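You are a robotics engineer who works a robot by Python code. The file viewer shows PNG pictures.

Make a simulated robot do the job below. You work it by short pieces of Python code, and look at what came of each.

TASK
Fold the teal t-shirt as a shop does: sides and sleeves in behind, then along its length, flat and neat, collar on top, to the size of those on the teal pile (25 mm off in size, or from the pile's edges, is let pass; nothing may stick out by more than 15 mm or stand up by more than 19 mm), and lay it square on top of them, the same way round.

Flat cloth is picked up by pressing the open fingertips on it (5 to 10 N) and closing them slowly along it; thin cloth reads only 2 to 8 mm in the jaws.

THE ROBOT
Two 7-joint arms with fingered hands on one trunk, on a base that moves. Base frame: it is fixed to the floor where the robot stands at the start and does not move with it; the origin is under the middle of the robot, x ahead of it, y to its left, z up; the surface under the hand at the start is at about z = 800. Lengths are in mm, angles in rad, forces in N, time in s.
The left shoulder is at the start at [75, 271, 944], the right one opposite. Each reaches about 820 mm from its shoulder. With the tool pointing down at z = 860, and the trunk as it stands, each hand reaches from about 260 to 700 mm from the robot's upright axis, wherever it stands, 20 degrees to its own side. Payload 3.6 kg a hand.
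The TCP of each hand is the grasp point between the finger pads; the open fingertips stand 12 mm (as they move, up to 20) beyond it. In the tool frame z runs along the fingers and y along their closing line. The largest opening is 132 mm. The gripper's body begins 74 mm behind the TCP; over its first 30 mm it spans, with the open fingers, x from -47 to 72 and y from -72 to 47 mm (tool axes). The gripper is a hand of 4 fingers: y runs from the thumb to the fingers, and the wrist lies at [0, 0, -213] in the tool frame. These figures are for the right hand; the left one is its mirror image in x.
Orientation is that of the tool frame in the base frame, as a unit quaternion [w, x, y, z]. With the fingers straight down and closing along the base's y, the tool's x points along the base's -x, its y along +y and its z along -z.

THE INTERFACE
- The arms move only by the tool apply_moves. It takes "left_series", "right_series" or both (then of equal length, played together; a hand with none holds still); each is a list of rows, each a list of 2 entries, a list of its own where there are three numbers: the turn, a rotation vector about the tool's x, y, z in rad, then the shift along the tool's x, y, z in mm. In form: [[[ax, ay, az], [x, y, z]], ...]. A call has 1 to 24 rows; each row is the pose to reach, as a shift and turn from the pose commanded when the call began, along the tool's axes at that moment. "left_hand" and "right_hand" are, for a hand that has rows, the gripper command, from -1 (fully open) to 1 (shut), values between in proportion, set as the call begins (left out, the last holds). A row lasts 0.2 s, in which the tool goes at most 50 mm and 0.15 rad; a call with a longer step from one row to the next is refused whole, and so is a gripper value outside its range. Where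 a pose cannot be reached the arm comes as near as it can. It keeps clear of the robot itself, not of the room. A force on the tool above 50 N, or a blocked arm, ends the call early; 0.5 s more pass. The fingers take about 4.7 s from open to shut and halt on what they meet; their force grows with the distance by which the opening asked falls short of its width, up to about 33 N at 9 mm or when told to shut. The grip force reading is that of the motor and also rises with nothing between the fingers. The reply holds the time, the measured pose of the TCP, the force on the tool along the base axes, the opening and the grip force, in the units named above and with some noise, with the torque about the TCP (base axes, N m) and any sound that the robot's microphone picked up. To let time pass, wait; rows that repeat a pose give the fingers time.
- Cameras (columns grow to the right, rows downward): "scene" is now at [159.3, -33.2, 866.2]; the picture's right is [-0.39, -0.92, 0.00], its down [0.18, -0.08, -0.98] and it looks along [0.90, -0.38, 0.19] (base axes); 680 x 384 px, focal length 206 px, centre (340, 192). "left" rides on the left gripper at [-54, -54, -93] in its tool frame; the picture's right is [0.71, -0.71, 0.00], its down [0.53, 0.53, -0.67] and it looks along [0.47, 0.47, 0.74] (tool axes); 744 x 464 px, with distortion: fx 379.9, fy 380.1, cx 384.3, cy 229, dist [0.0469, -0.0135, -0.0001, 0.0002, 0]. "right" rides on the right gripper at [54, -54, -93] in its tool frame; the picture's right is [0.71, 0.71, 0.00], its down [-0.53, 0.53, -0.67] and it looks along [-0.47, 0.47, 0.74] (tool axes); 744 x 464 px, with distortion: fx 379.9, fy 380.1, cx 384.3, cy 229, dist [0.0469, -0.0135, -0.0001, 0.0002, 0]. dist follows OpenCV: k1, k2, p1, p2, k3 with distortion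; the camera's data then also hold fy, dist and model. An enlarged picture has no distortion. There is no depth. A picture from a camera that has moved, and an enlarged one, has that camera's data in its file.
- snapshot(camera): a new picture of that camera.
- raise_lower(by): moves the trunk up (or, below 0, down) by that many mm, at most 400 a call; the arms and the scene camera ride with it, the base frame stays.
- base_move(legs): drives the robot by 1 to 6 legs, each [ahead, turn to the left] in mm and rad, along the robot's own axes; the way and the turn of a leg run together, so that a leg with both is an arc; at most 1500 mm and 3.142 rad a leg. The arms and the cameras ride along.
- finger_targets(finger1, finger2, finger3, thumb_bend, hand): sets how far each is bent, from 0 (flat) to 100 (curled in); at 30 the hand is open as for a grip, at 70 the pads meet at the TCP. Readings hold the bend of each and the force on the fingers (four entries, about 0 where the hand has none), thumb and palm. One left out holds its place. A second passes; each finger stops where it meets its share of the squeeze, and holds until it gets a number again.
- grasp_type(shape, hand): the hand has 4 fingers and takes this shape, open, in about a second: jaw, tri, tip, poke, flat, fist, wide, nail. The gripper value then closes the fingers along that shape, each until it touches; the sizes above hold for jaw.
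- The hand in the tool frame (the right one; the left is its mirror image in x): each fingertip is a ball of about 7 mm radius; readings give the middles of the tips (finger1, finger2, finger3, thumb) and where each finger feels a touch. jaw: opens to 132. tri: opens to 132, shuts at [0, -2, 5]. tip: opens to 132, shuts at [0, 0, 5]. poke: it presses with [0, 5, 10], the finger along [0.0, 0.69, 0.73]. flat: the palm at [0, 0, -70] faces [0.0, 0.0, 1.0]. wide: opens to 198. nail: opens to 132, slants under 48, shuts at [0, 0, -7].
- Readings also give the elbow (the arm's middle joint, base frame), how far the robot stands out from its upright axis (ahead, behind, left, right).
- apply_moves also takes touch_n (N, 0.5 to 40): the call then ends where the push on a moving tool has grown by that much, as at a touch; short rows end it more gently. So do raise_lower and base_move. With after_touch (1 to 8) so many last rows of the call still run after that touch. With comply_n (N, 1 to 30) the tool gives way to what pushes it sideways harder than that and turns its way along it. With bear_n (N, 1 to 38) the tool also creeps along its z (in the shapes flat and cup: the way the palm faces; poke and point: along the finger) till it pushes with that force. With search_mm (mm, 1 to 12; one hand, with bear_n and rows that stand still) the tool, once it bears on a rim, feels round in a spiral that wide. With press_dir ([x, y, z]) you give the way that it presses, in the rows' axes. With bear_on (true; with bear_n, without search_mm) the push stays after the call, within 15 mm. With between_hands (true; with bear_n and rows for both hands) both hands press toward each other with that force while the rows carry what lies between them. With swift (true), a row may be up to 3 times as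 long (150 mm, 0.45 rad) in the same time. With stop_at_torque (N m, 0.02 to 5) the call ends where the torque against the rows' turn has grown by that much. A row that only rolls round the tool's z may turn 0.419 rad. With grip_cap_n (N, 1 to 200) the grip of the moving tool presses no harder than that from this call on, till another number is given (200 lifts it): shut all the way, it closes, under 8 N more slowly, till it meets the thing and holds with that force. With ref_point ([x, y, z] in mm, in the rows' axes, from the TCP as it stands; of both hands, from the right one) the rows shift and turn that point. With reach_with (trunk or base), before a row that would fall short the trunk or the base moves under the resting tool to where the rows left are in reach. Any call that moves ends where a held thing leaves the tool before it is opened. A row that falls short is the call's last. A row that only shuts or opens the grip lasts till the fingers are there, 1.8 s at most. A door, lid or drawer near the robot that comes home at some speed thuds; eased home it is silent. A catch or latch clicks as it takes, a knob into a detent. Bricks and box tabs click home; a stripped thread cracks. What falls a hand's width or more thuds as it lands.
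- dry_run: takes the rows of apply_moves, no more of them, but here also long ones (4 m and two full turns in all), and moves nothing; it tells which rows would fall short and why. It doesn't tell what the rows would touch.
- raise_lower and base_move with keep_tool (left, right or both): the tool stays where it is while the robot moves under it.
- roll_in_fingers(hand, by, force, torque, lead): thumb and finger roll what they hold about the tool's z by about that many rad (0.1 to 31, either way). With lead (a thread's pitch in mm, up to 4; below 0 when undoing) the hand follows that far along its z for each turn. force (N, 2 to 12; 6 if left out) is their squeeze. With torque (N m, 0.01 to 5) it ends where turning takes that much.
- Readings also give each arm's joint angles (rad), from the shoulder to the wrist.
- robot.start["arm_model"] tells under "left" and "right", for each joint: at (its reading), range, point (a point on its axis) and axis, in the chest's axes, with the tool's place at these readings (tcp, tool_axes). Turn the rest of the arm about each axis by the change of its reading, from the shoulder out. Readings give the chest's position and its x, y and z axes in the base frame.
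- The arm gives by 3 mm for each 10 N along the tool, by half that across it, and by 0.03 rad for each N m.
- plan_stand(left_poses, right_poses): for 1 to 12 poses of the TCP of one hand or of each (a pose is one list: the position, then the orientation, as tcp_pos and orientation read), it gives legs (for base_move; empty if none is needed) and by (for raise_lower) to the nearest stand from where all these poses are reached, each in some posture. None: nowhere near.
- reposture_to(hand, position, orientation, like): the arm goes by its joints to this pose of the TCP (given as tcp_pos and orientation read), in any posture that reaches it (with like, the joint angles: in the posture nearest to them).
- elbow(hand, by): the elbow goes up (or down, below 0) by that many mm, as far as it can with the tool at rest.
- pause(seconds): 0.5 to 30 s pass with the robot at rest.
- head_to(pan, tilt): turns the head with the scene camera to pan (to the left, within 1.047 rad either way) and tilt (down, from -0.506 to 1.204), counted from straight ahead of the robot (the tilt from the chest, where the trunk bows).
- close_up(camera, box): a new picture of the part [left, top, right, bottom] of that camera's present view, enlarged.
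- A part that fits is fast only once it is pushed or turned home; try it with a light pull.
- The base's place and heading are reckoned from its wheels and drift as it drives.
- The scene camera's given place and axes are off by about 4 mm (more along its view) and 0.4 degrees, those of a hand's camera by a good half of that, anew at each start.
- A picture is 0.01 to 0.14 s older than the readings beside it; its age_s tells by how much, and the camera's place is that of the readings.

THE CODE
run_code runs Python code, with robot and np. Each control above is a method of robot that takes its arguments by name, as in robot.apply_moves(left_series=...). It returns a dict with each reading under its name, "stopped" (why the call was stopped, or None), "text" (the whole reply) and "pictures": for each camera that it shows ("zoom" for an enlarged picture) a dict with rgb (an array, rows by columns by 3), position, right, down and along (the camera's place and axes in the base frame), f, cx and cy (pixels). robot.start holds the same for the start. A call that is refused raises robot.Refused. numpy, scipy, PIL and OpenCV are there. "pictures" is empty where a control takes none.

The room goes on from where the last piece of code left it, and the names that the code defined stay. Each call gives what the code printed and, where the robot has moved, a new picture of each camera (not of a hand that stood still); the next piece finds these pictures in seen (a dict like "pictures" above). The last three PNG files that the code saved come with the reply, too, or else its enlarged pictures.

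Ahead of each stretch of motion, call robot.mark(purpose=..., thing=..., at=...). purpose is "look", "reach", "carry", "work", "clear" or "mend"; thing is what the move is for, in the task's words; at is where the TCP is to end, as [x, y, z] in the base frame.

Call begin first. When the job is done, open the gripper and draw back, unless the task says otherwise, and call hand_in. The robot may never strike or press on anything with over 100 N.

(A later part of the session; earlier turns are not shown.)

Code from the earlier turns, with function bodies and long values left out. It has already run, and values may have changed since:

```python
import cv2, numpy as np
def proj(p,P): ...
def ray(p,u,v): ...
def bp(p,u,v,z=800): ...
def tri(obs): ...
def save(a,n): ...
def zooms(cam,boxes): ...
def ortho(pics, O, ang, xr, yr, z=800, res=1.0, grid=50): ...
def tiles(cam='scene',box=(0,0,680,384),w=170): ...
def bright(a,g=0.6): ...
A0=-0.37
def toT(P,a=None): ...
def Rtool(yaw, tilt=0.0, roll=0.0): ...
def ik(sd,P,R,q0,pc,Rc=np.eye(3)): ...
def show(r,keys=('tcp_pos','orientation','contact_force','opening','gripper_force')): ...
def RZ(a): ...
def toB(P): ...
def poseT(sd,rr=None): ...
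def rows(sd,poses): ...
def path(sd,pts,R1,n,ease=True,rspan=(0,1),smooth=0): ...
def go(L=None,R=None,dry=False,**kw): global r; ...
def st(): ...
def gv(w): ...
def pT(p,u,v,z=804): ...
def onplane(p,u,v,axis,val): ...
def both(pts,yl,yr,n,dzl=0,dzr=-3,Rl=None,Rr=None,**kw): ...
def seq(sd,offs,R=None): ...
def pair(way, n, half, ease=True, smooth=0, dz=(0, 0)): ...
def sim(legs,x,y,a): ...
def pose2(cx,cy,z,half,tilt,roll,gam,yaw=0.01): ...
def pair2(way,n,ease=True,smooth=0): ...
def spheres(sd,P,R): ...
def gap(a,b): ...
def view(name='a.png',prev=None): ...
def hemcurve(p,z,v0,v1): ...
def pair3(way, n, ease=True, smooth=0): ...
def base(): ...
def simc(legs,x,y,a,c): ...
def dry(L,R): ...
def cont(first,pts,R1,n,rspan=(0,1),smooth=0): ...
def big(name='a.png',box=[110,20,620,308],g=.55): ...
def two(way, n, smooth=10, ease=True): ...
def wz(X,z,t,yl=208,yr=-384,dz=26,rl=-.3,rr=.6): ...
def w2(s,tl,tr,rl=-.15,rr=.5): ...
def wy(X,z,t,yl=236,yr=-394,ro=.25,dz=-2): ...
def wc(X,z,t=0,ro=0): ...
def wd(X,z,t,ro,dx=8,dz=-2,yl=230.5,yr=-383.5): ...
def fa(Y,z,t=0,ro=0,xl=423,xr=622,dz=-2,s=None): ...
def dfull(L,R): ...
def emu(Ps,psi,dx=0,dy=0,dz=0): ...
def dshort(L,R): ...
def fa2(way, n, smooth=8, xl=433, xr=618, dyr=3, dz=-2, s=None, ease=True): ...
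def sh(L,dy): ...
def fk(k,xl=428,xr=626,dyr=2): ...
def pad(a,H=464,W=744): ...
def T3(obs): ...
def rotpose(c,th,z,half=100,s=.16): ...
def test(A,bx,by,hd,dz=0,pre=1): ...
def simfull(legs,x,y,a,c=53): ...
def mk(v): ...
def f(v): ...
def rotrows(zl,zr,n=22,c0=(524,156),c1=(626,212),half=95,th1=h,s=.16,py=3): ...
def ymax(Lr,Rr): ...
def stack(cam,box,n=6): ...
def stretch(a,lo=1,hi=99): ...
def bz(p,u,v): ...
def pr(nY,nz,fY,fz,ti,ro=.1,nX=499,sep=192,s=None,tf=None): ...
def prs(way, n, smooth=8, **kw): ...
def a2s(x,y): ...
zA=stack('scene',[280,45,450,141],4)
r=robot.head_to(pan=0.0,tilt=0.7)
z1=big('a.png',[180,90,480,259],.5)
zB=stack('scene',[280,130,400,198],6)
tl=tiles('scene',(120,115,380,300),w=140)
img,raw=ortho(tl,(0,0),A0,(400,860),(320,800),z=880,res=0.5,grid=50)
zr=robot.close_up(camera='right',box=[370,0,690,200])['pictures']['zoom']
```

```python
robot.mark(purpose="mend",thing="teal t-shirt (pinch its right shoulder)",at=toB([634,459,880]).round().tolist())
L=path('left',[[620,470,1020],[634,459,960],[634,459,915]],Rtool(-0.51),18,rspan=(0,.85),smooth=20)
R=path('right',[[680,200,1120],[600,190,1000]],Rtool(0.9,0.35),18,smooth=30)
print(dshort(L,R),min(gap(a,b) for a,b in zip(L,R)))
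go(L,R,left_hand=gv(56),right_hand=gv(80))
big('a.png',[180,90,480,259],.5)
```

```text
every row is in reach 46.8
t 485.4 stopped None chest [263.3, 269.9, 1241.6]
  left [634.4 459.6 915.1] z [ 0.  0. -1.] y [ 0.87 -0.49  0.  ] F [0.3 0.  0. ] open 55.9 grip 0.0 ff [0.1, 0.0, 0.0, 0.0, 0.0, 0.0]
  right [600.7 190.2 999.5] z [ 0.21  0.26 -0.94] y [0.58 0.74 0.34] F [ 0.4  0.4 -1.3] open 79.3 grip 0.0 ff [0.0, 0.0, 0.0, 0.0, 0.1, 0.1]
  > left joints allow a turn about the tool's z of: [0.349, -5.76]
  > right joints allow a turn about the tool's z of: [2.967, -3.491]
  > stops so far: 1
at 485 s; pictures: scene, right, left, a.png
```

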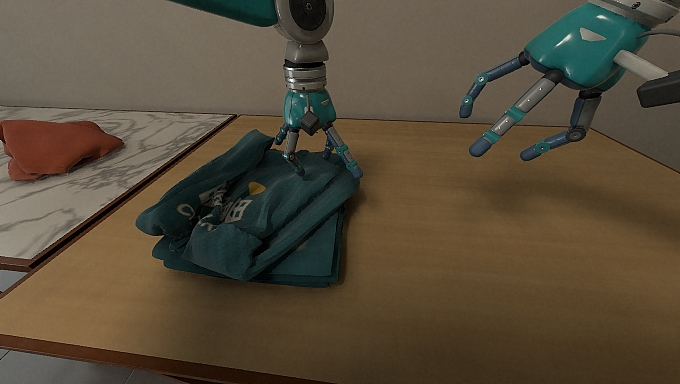

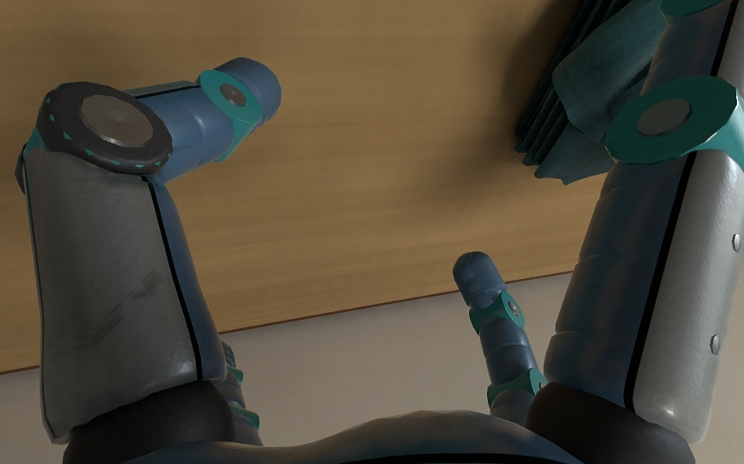

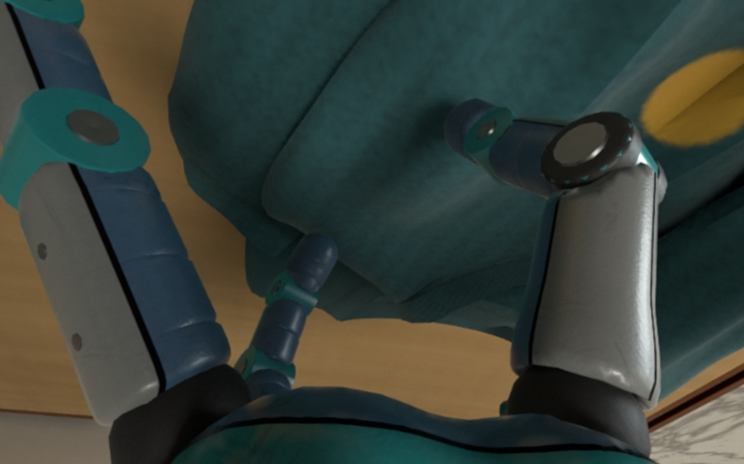

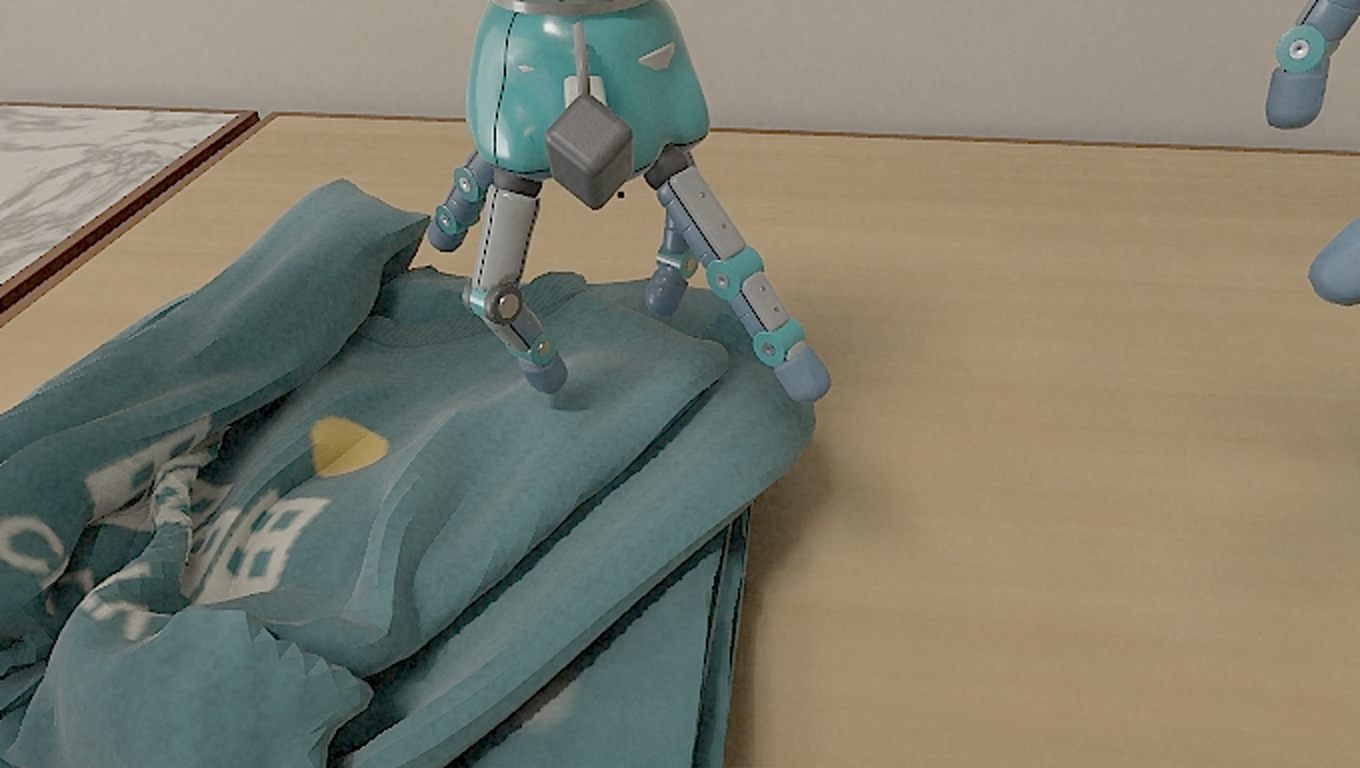

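```python
L=path('left',[[655,461,922],[672,462,912]],Rtool(1.02),14,smooth=10)
print(dshort(L,seq('right',[[0,0,0]]*len(L))))
go(L,None,left_hand=gv(50))
go(seq('left',[[0,0,-5*i] for i in range(1,11)]),None,touch_n=4.5)
big('a.png',[260,120,400,199],.5)
```

```text
every row is in reach
t 488.4 stopped None chest [263.3, 269.9, 1241.6]
  left [671.8 461.1 912.5] z [-0.  0. -1.] y [ 0.53  0.85 -0.  ] F [0.3 0.1 0.3] open 50.7 grip 0.0 ff [0.0, 0.0, 0.1, 0.0, 0.0, 0.0]
  right [600.7 190.2 999.6] z [ 0.21  0.26 -0.94] y [0.58 0.74 0.34] F [ 0.4  0.4 -1.3] open 79.3 grip 0.0 ff [0.0, 0.0, 0.0, 0.0, 0.1, 0.0]
  > left joints allow a turn about the tool's z of: [1.571, -4.363]
  > stops so far: 1
t 490.6 stopped stopped in row 9 (left hand): the force on the tool changed by as much as was asked; the commanded pose now lies on the row's line, as far along as the tool got chest [262.9, 270.4, 1241.5]
  left [672.  460.8 880.9] z [-0. -0. -1.] y [ 0.53  0.85 -0.  ] F [-0.5  0.4  2.5] open 51.1 grip 0.1 ff [0.0, 0.1, 0.1, 0.0, 0.1, 0.0]
  right [600.1 190.2 999.7] z [ 0.21  0.26 -0.94] y [0.58 0.74 0.34] F [ 0.5  0.4 -1.4] open 79.3 grip 0.1 ff [0.0, 0.0, 0.1, 0.0, 0.0, 0.1]
  > left joints allow a turn about the tool's z of: [1.571, -4.363]
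  > stops so far: 1
  > stopped in row 9 (left hand): the force on the tool changed by as much as was asked; the commanded pose now lies on the row's line, as far along as the tool got
at 491 s; pictures: scene, left, a.png
```

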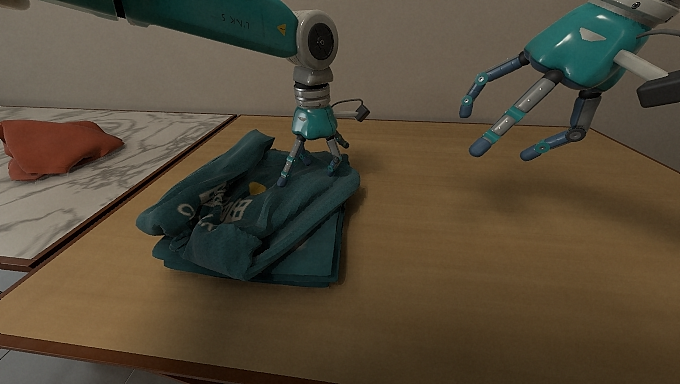

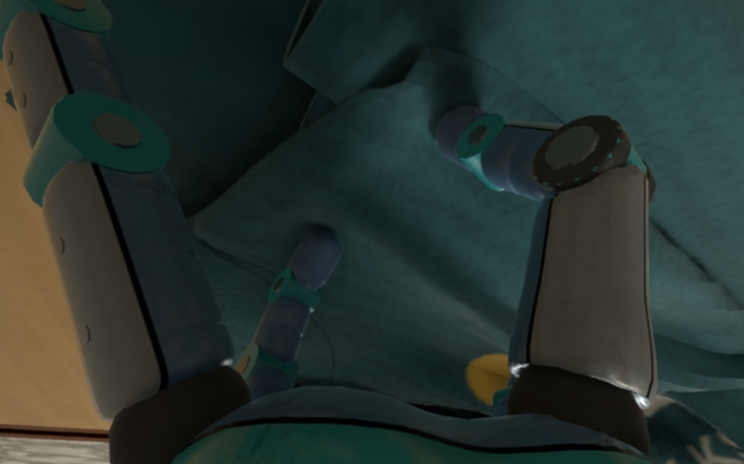

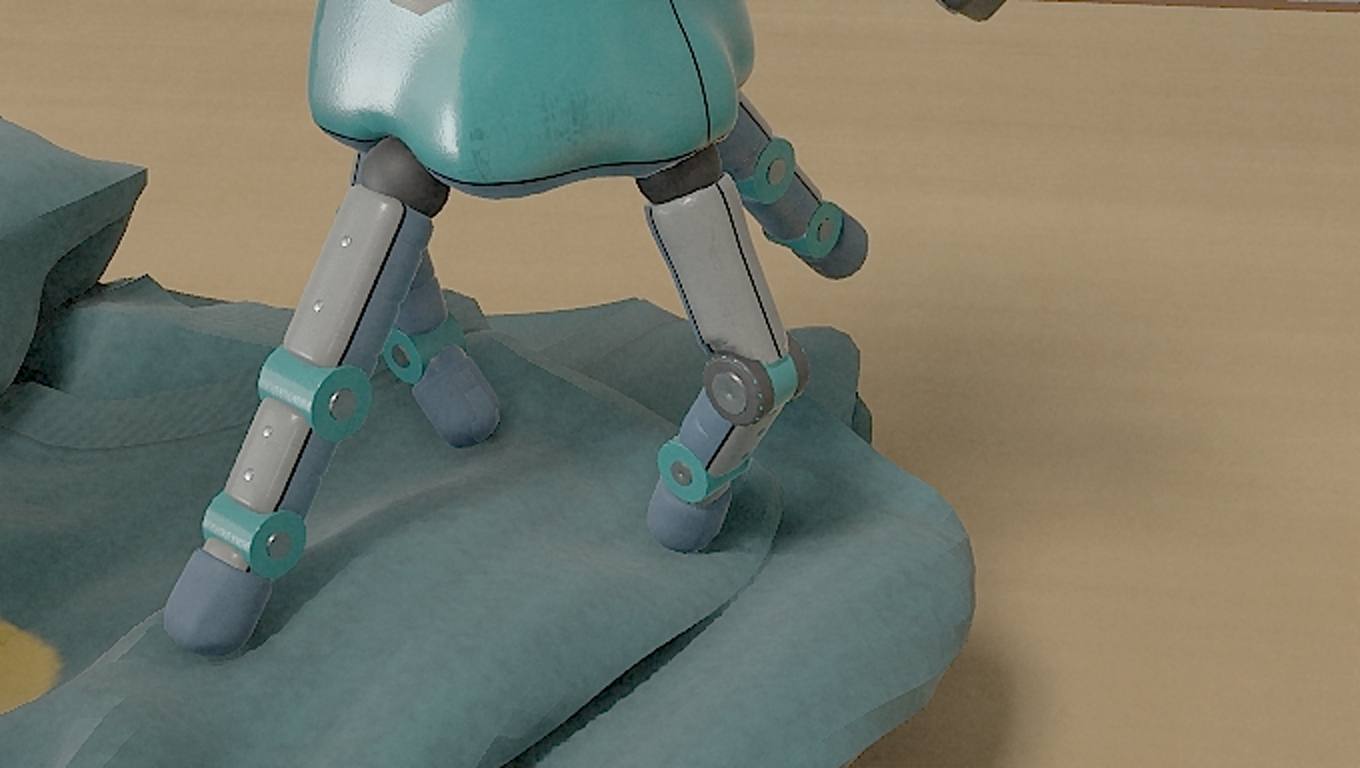

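```python
go(seq('left',[[0,0,0]]*11),None,left_hand=1,bear_n=4)
go(path('left',[poseT('left')[0]+[-8,5,55]],None,6),None)
big('a.png',[260,110,400,189],.5)
```

```text
t 495.6 stopped None chest [263.2, 270.2, 1241.5]
  left [671.9 461.1 880.1] z [-0.  0. -1.] y [ 0.53  0.85 -0.  ] F [-0.2 -0.5  3.7] open 0.0 grip 33.1 ff [0.1, 0.0, 0.0, 0.0, 0.1, 0.0]
  right [600.5 190.2 999.7] z [ 0.21  0.26 -0.94] y [0.58 0.74 0.34] F [ 0.5  0.4 -1.3] open 79.3 grip 0.0 ff [0.1, 0.0, 0.0, 0.2, 0.0, 0.0]
  > left joints allow a turn about the tool's z of: [1.571, -4.363]
  > stops so far: 1
t 497.3 stopped None chest [263.6, 270.2, 1241.3]
  left [664.1 466.  933.3] z [-0.  0. -1.] y [ 0.53  0.85 -0.  ] F [ 0.4  0.5 -0.2] open 0.0 grip 32.5 ff [0.0, 0.1, 0.1, 0.0, 0.1, 0.0]
  right [600.6 190.3 999.6] z [ 0.21  0.26 -0.94] y [0.58 0.74 0.34] F [ 0.5  0.3 -1.4] open 79.3 grip 0.1 ff [0.0, 0.0, 0.0, 0.1, 0.1, 0.0]
  > left joints allow a turn about the tool's z of: [1.745, -4.189]
  > stops so far: 1
at 497 s; pictures: scene, left, a.png
```

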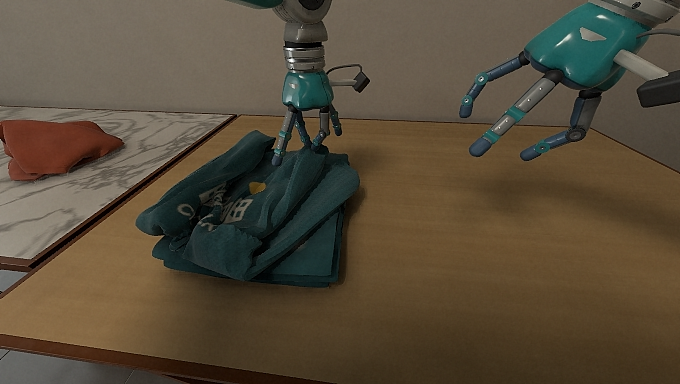

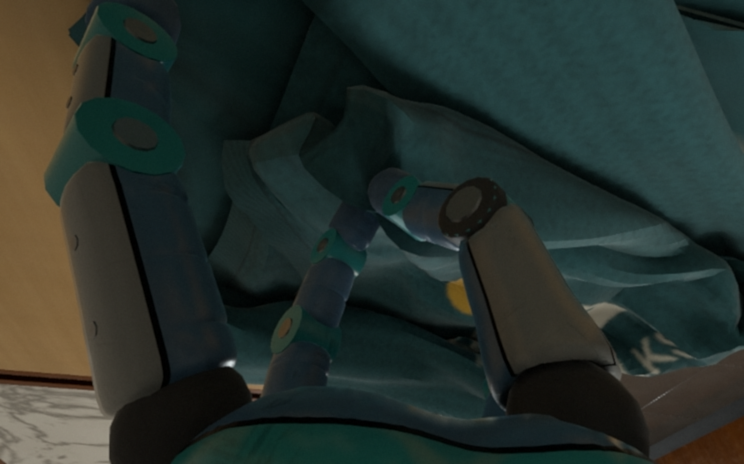

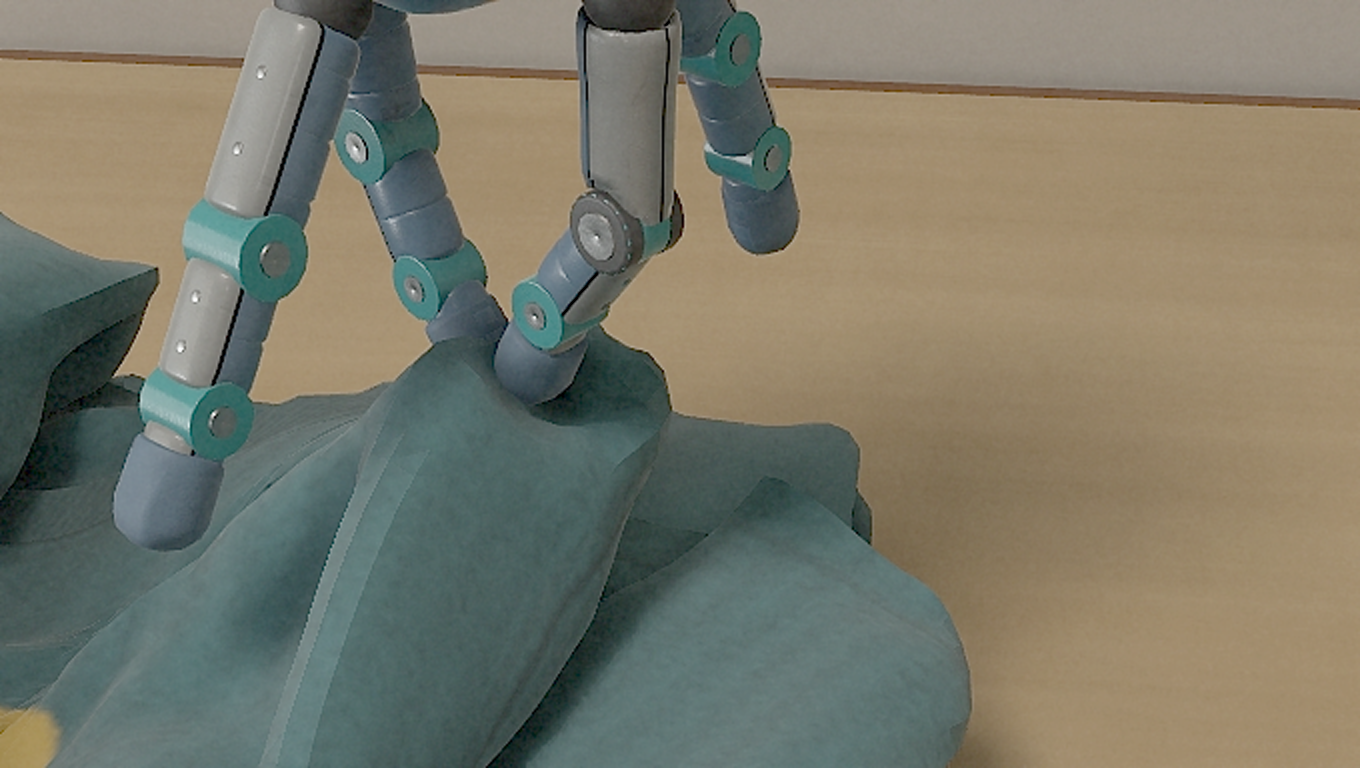

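```python
robot.mark(purpose="mend",thing="teal t-shirt (lift the shoulder, reach for the hem corner)",at=toB([640,390,930]).round().tolist())
L=path('left',[[630,500,1010],[560,610,1130]],Rtool(1.9),14,smooth=30)
R=path('right',[[600,260,980],[610,330,950]],Rtool(0.95,0.35),14,smooth=20)
print(dshort(L,R),min(gap(a,b) for a,b in zip(L,R)))
go(L,R)
z1=big('a.png',[150,40,450,209],.5)
save(bright(r['pictures']['right']['rgb'],.6),'b.png')
```

```text
every row is in reach 141.0
t 500.8 stopped None chest [263.7, 270.2, 1241.3]
  left [ 560.1  611.2 1129.5] z [-0. -0. -1.] y [-0.33  0.95 -0.  ] F [ 0.2 -0.  -0.8] open 0.0 grip 33.2 ff [0.1, 0.0, 0.0, 0.0, 0.0, 0.0]
  right [609.9 330.2 949.7] z [ 0.2   0.28 -0.94] y [0.55 0.76 0.34] F [ 0.5  0.1 -1.4] open 79.3 grip 0.1 ff [0.0, 0.1, 0.0, 0.0, 0.0, 0.0]
  > left joints allow a turn about the tool's z of: [2.793, -3.316]
  > right joints allow a turn about the tool's z of: [3.316, -3.665]
  > stops so far: 1
Traceback (most recent call last):
  File "code181", line 7, in <module>
    save(bright(r['pictures']['right']['rgb'],.6),'b.png')
                ~~~~~~~~~~~~~^^^^^^^^^
KeyError: 'right'
at 501 s; pictures: scene, right, left, a.png
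```

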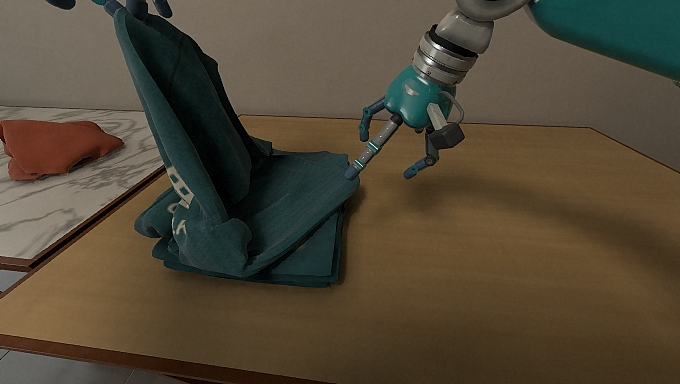

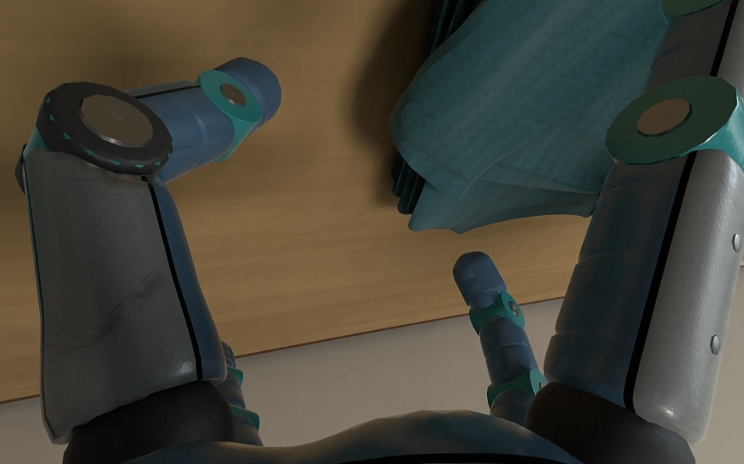

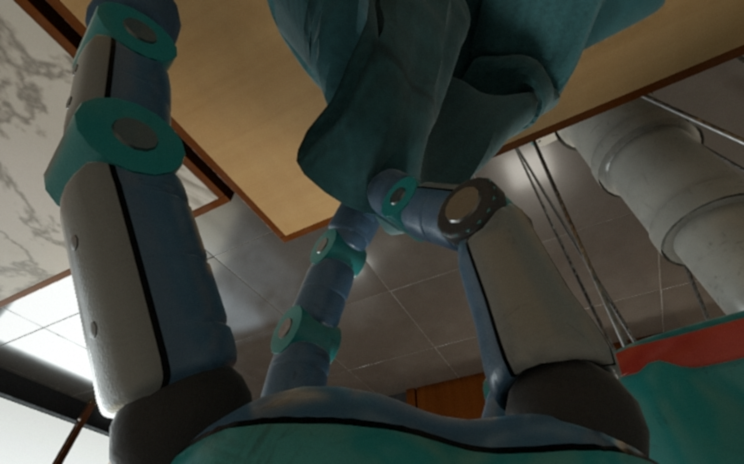

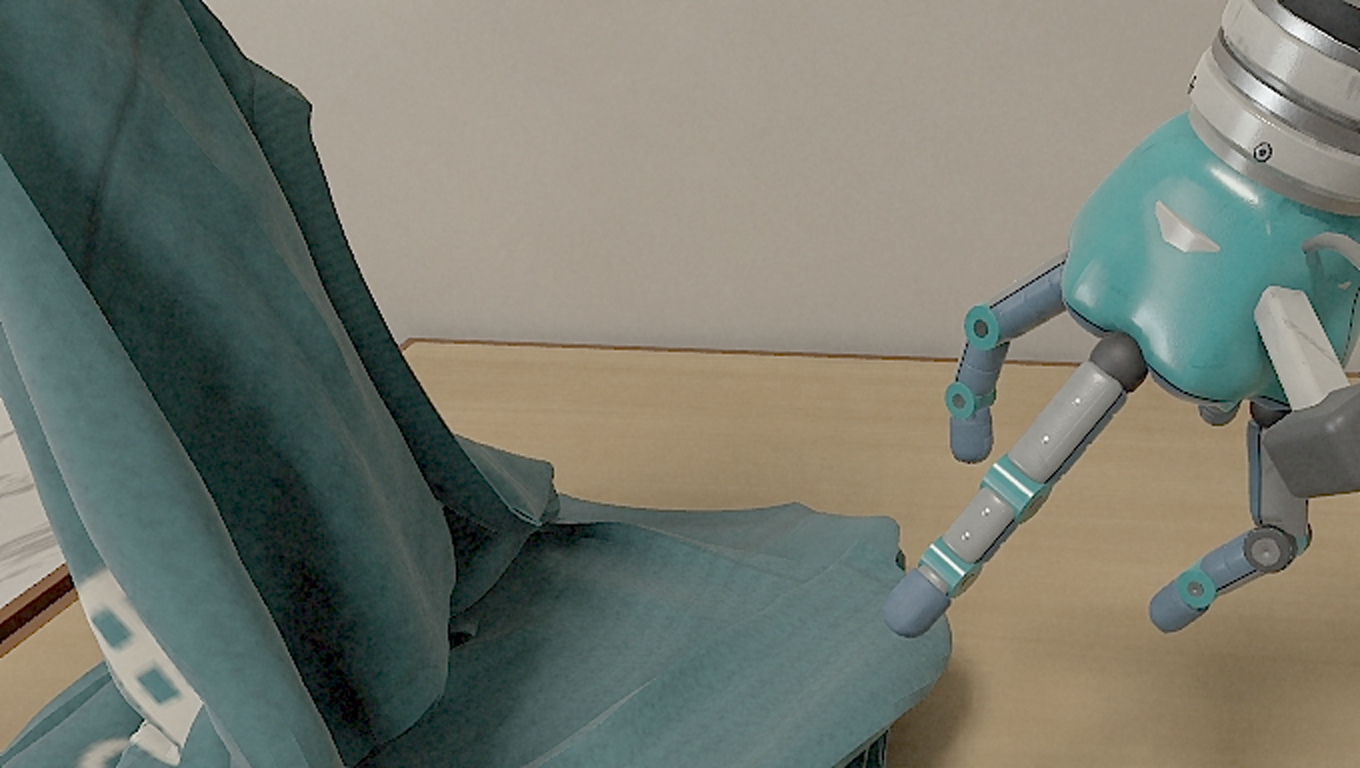

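```python
zr=stack('right',[370,0,690,240],4);save(cv2.resize(bright(zr['f32'],.55),None,fx=1.7,fy=1.7,interpolation=cv2.INTER_CUBIC),'a.png')
print(zr['rgb'].shape)
img,raw=ortho([zr],(0,0),A0,(540,800),(340,600),z=868,res=0.3,grid=25);save(bright(img,.8),'b.png')
zs=stack('scene',[230,135,380,220],6)
img,raw=ortho([zs],(0,0),A0,(540,800),(340,600),z=868,res=0.3,grid=25);save(bright(img,.7),'c.png')
```

```text
(462, 744, 3)
at 502 s; pictures: a.png, b.png, c.png
```

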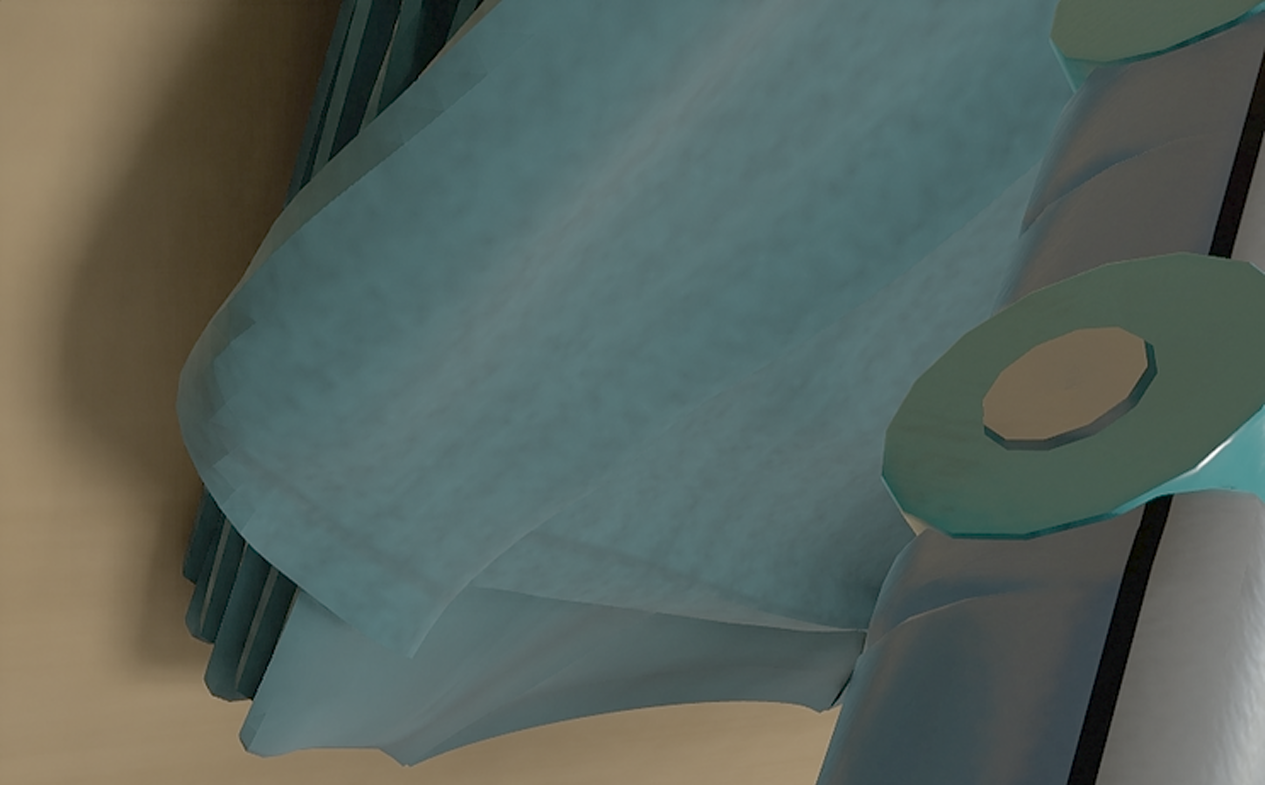

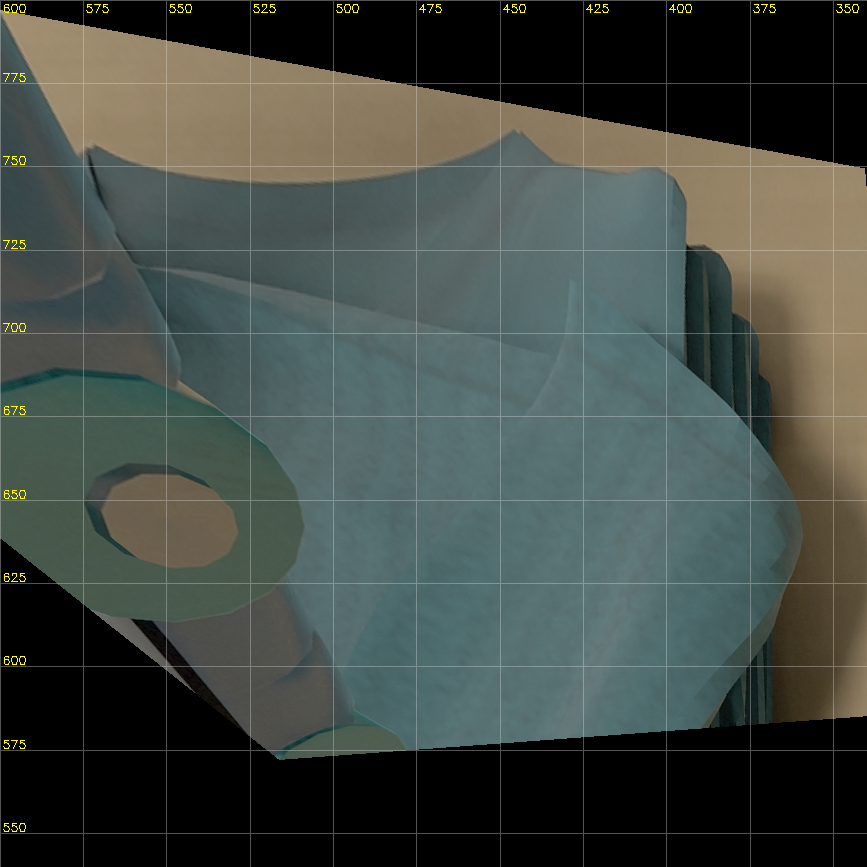

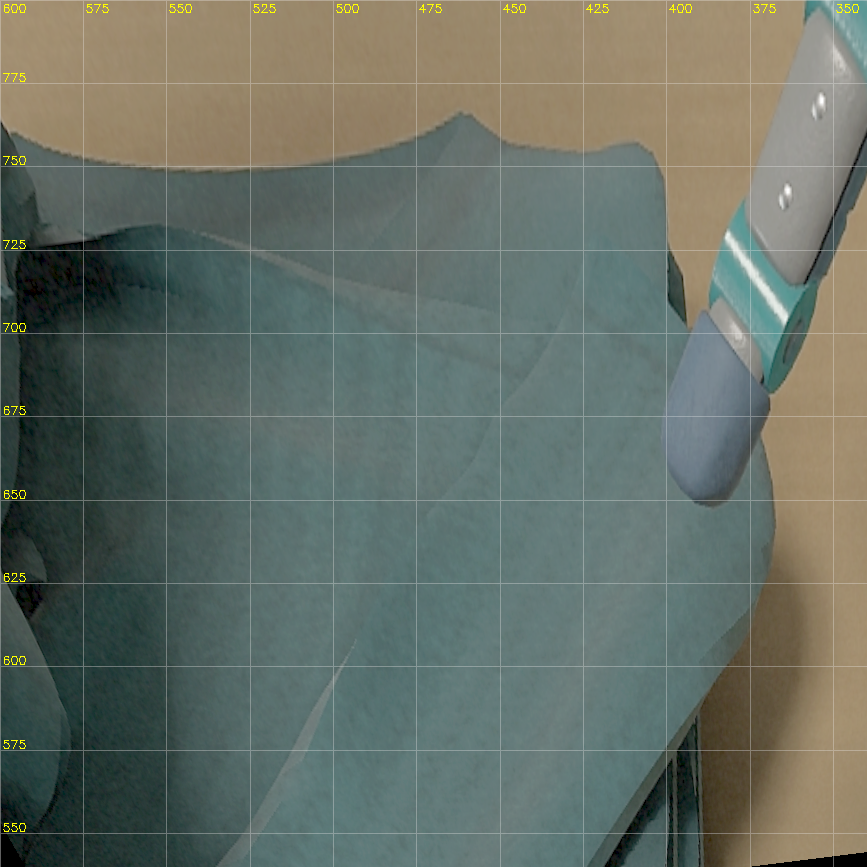

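```python
Rg=Rtool(0.99,0.7,0.25);Pg=np.array([631,383,868.])
R=path('right',[Pg-55*Rg[:,2]+[-8,-12,-8],Pg-12*Rg[:,2]+[-3,-5,0],Pg],Rg,12,rspan=(0,.55),smooth=12)
print(dshort(seq('left',[[0,0,0]]*len(R)),R))
go(None,R,right_hand=gv(72))
z1=big('a.png',[280,130,440,220],.5)
```

```text
every row is in reach
t 504.3 stopped None chest [263.7, 270.3, 1241.3]
  left [ 560.1  611.2 1129.3] z [-0. -0. -1.] y [-0.33  0.95 -0.  ] F [ 0.1  0.  -0.7] open 0.0 grip 32.8 ff [0.1, 0.0, 0.1, 0.0, 0.0, 0.0]
  right [630.4 383.4 867.9] z [ 0.14  0.66 -0.74] y [0.42 0.64 0.65] F [ 0.7 -0.4 -3.4] open 71.4 grip 0.0 ff [0.0, 0.1, 0.0, 0.0, 0.1, 0.0]
  > right joints allow a turn about the tool's z of: [3.665, -3.142]
  > stops so far: 1
at 504 s; pictures: scene, right, a.png
```

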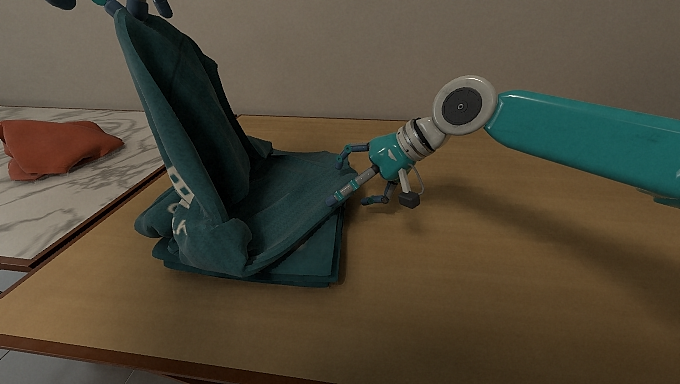

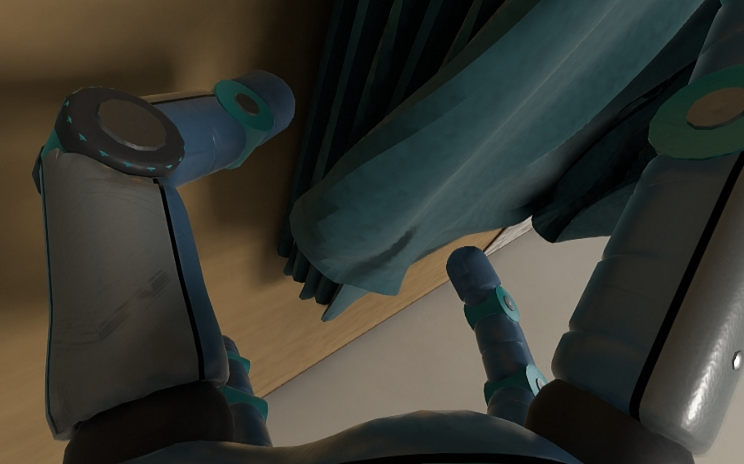

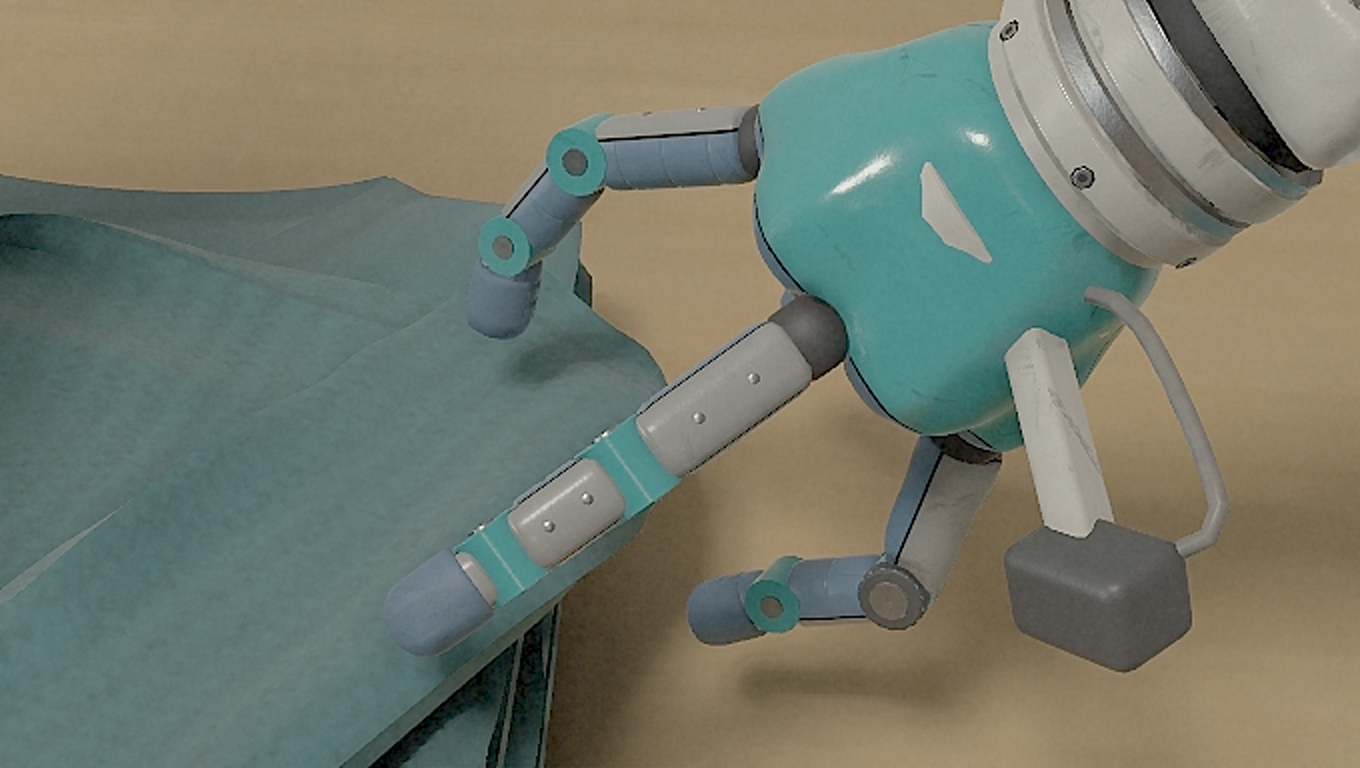

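```python
go(None,seq('right',[[0,0,0]]*14),right_hand=1)
go(None,path('right',[poseT('right')[0]+[-4,-18,45]],None,5))
z1=big('a.png',[280,120,440,210],.5)
```

```text
t 510.3 stopped None chest [263.6, 270.2, 1241.3]
  left [ 560.1  611.  1129.4] z [-0. -0. -1.] y [-0.33  0.95 -0.  ] F [-0.1  0.2 -0.6] open 0.0 grip 33.0 ff [0.1, 0.1, 0.0, 0.0, 0.0, 0.0]
  right [630.5 382.6 868.3] z [ 0.14  0.66 -0.74] y [0.42 0.64 0.65] F [ 0.8 -0.7 -2.6] open 0.0 grip 33.3 ff [0.0, 0.1, 0.0, 0.0, 0.0, 0.0]
  > right joints allow a turn about the tool's z of: [3.665, -3.142]
  > stops so far: 1
t 511.7 stopped None chest [263.6, 270.2, 1241.3]
  left [ 560.1  611.1 1129.3] z [-0. -0. -1.] y [-0.33  0.95 -0.  ] F [ 0.   0.2 -0.5] open 0.0 grip 33.0 ff [0.1, 0.0, 0.0, 0.0, 0.0, 0.0]
  right [627.1 365.2 913.6] z [ 0.13  0.66 -0.74] y [0.41 0.64 0.65] F [ 0.6  0.2 -3.8] open 0.0 grip 33.2 ff [0.0, 0.1, 0.0, 0.0, 0.1, 0.0]
  > right joints allow a turn about the tool's z of: [3.491, -3.142]
  > stops so far: 1
at 512 s; pictures: scene, right, a.png
```

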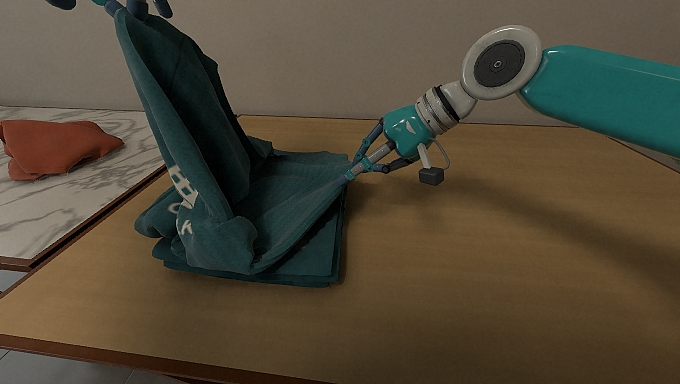

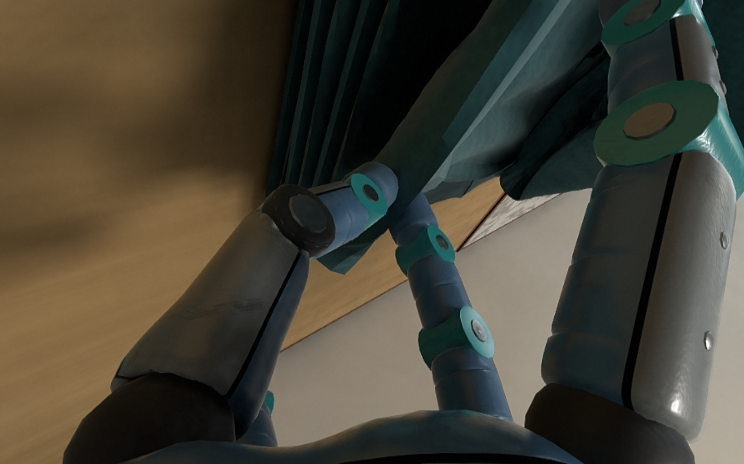

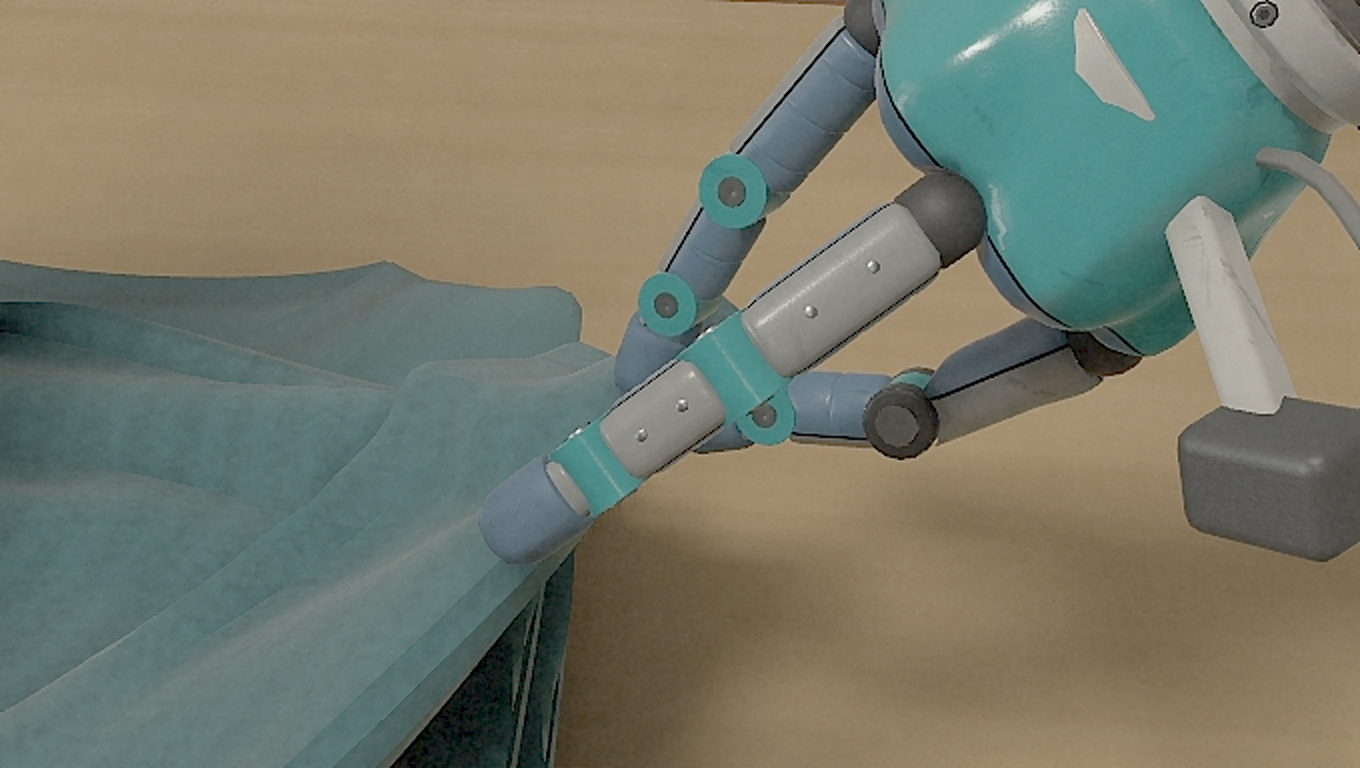

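```python
robot.mark(purpose="mend",thing="teal t-shirt (lift it off the pile by one side)",at=toB([600,650,1440]).round().tolist())
L=path('left',[[560,640,1200],[570,690,1290]],Rtool(np.pi+.1,-0.5,0.2),20,smooth=30)
R=path('right',[[625,290,1060],[630,170,1230],[632,100,1290]],Rtool(0.1,0.5,0.2),20,smooth=40)
print(dshort(L,R),min(gap(a,b) for a,b in zip(L,R)),[round(np.linalg.norm(a[0]-b[0])) for a,b in zip(L,R)])
```

```text
every row is in reach 250.7 [335, 337, 341, 347, 354, 362, 372, 383, 397, 413, 429, 446, 463, 481, 501, 522, 545, 569, 585, 593]
at 512 s; pictures: scene
```

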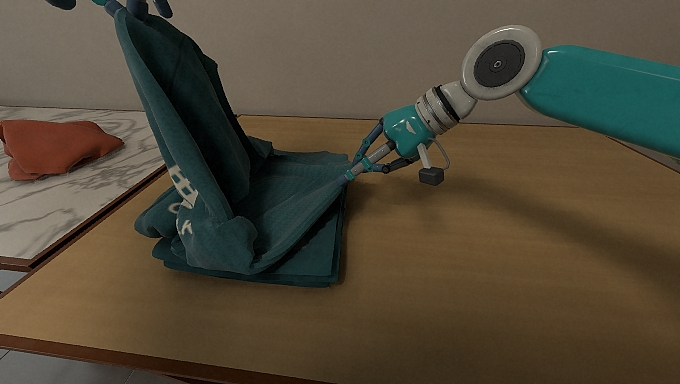

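```python
go(L,R)
r=robot.raise_lower(by=140);st()
r=robot.head_to(pan=0.0,tilt=0.35)
z1=big('a.png',[0,0,680,384],.55)
```

```text
t 516.3 stopped None chest [263.1, 270.2, 1241.1]
  left [ 568.7  689.9 1290.5] z [ 0.49 -0.15 -0.86] y [-0.87 -0.08 -0.48] F [ 0.4 -1.3 -0.6] open 0.0 grip 32.6 ff [0.1, 0.1, 0.0, 0.0, 0.1, 0.0]
  right [ 630.5  100.1 1290. ] z [ 0.45  0.24 -0.86] y [0.87 0.09 0.48] F [ 0.3  2.3 -2.1] open 0.0 grip 33.0 ff [0.0, 0.1, 0.1, 0.0, 0.0, 0.0]
  > left joints allow a turn about the tool's z of: [3.84, -2.094]
  > right joints allow a turn about the tool's z of: [2.094, -3.84]
  > stops so far: 1
t 518.8 stopped None chest [262.4, 270.4, 1381.2]
  left [ 570.   690.  1429.6] z [ 0.49 -0.15 -0.86] y [-0.87 -0.08 -0.48] F [ 0.4 -1.  -0.7] open 0.0 grip 33.3 ff [0.1, 0.1, 0.0, 0.1, 0.0, 0.1]
  right [ 631.7  100.8 1429.3] z [ 0.45  0.24 -0.86] y [0.87 0.09 0.48] F [ 0.2  2.  -1.8] open 0.0 grip 33.5 ff [0.0, 0.0, 0.1, 0.0, 0.0, 0.0]
  > stops so far: 1
at 520 s; pictures: scene, right, left, a.png
```

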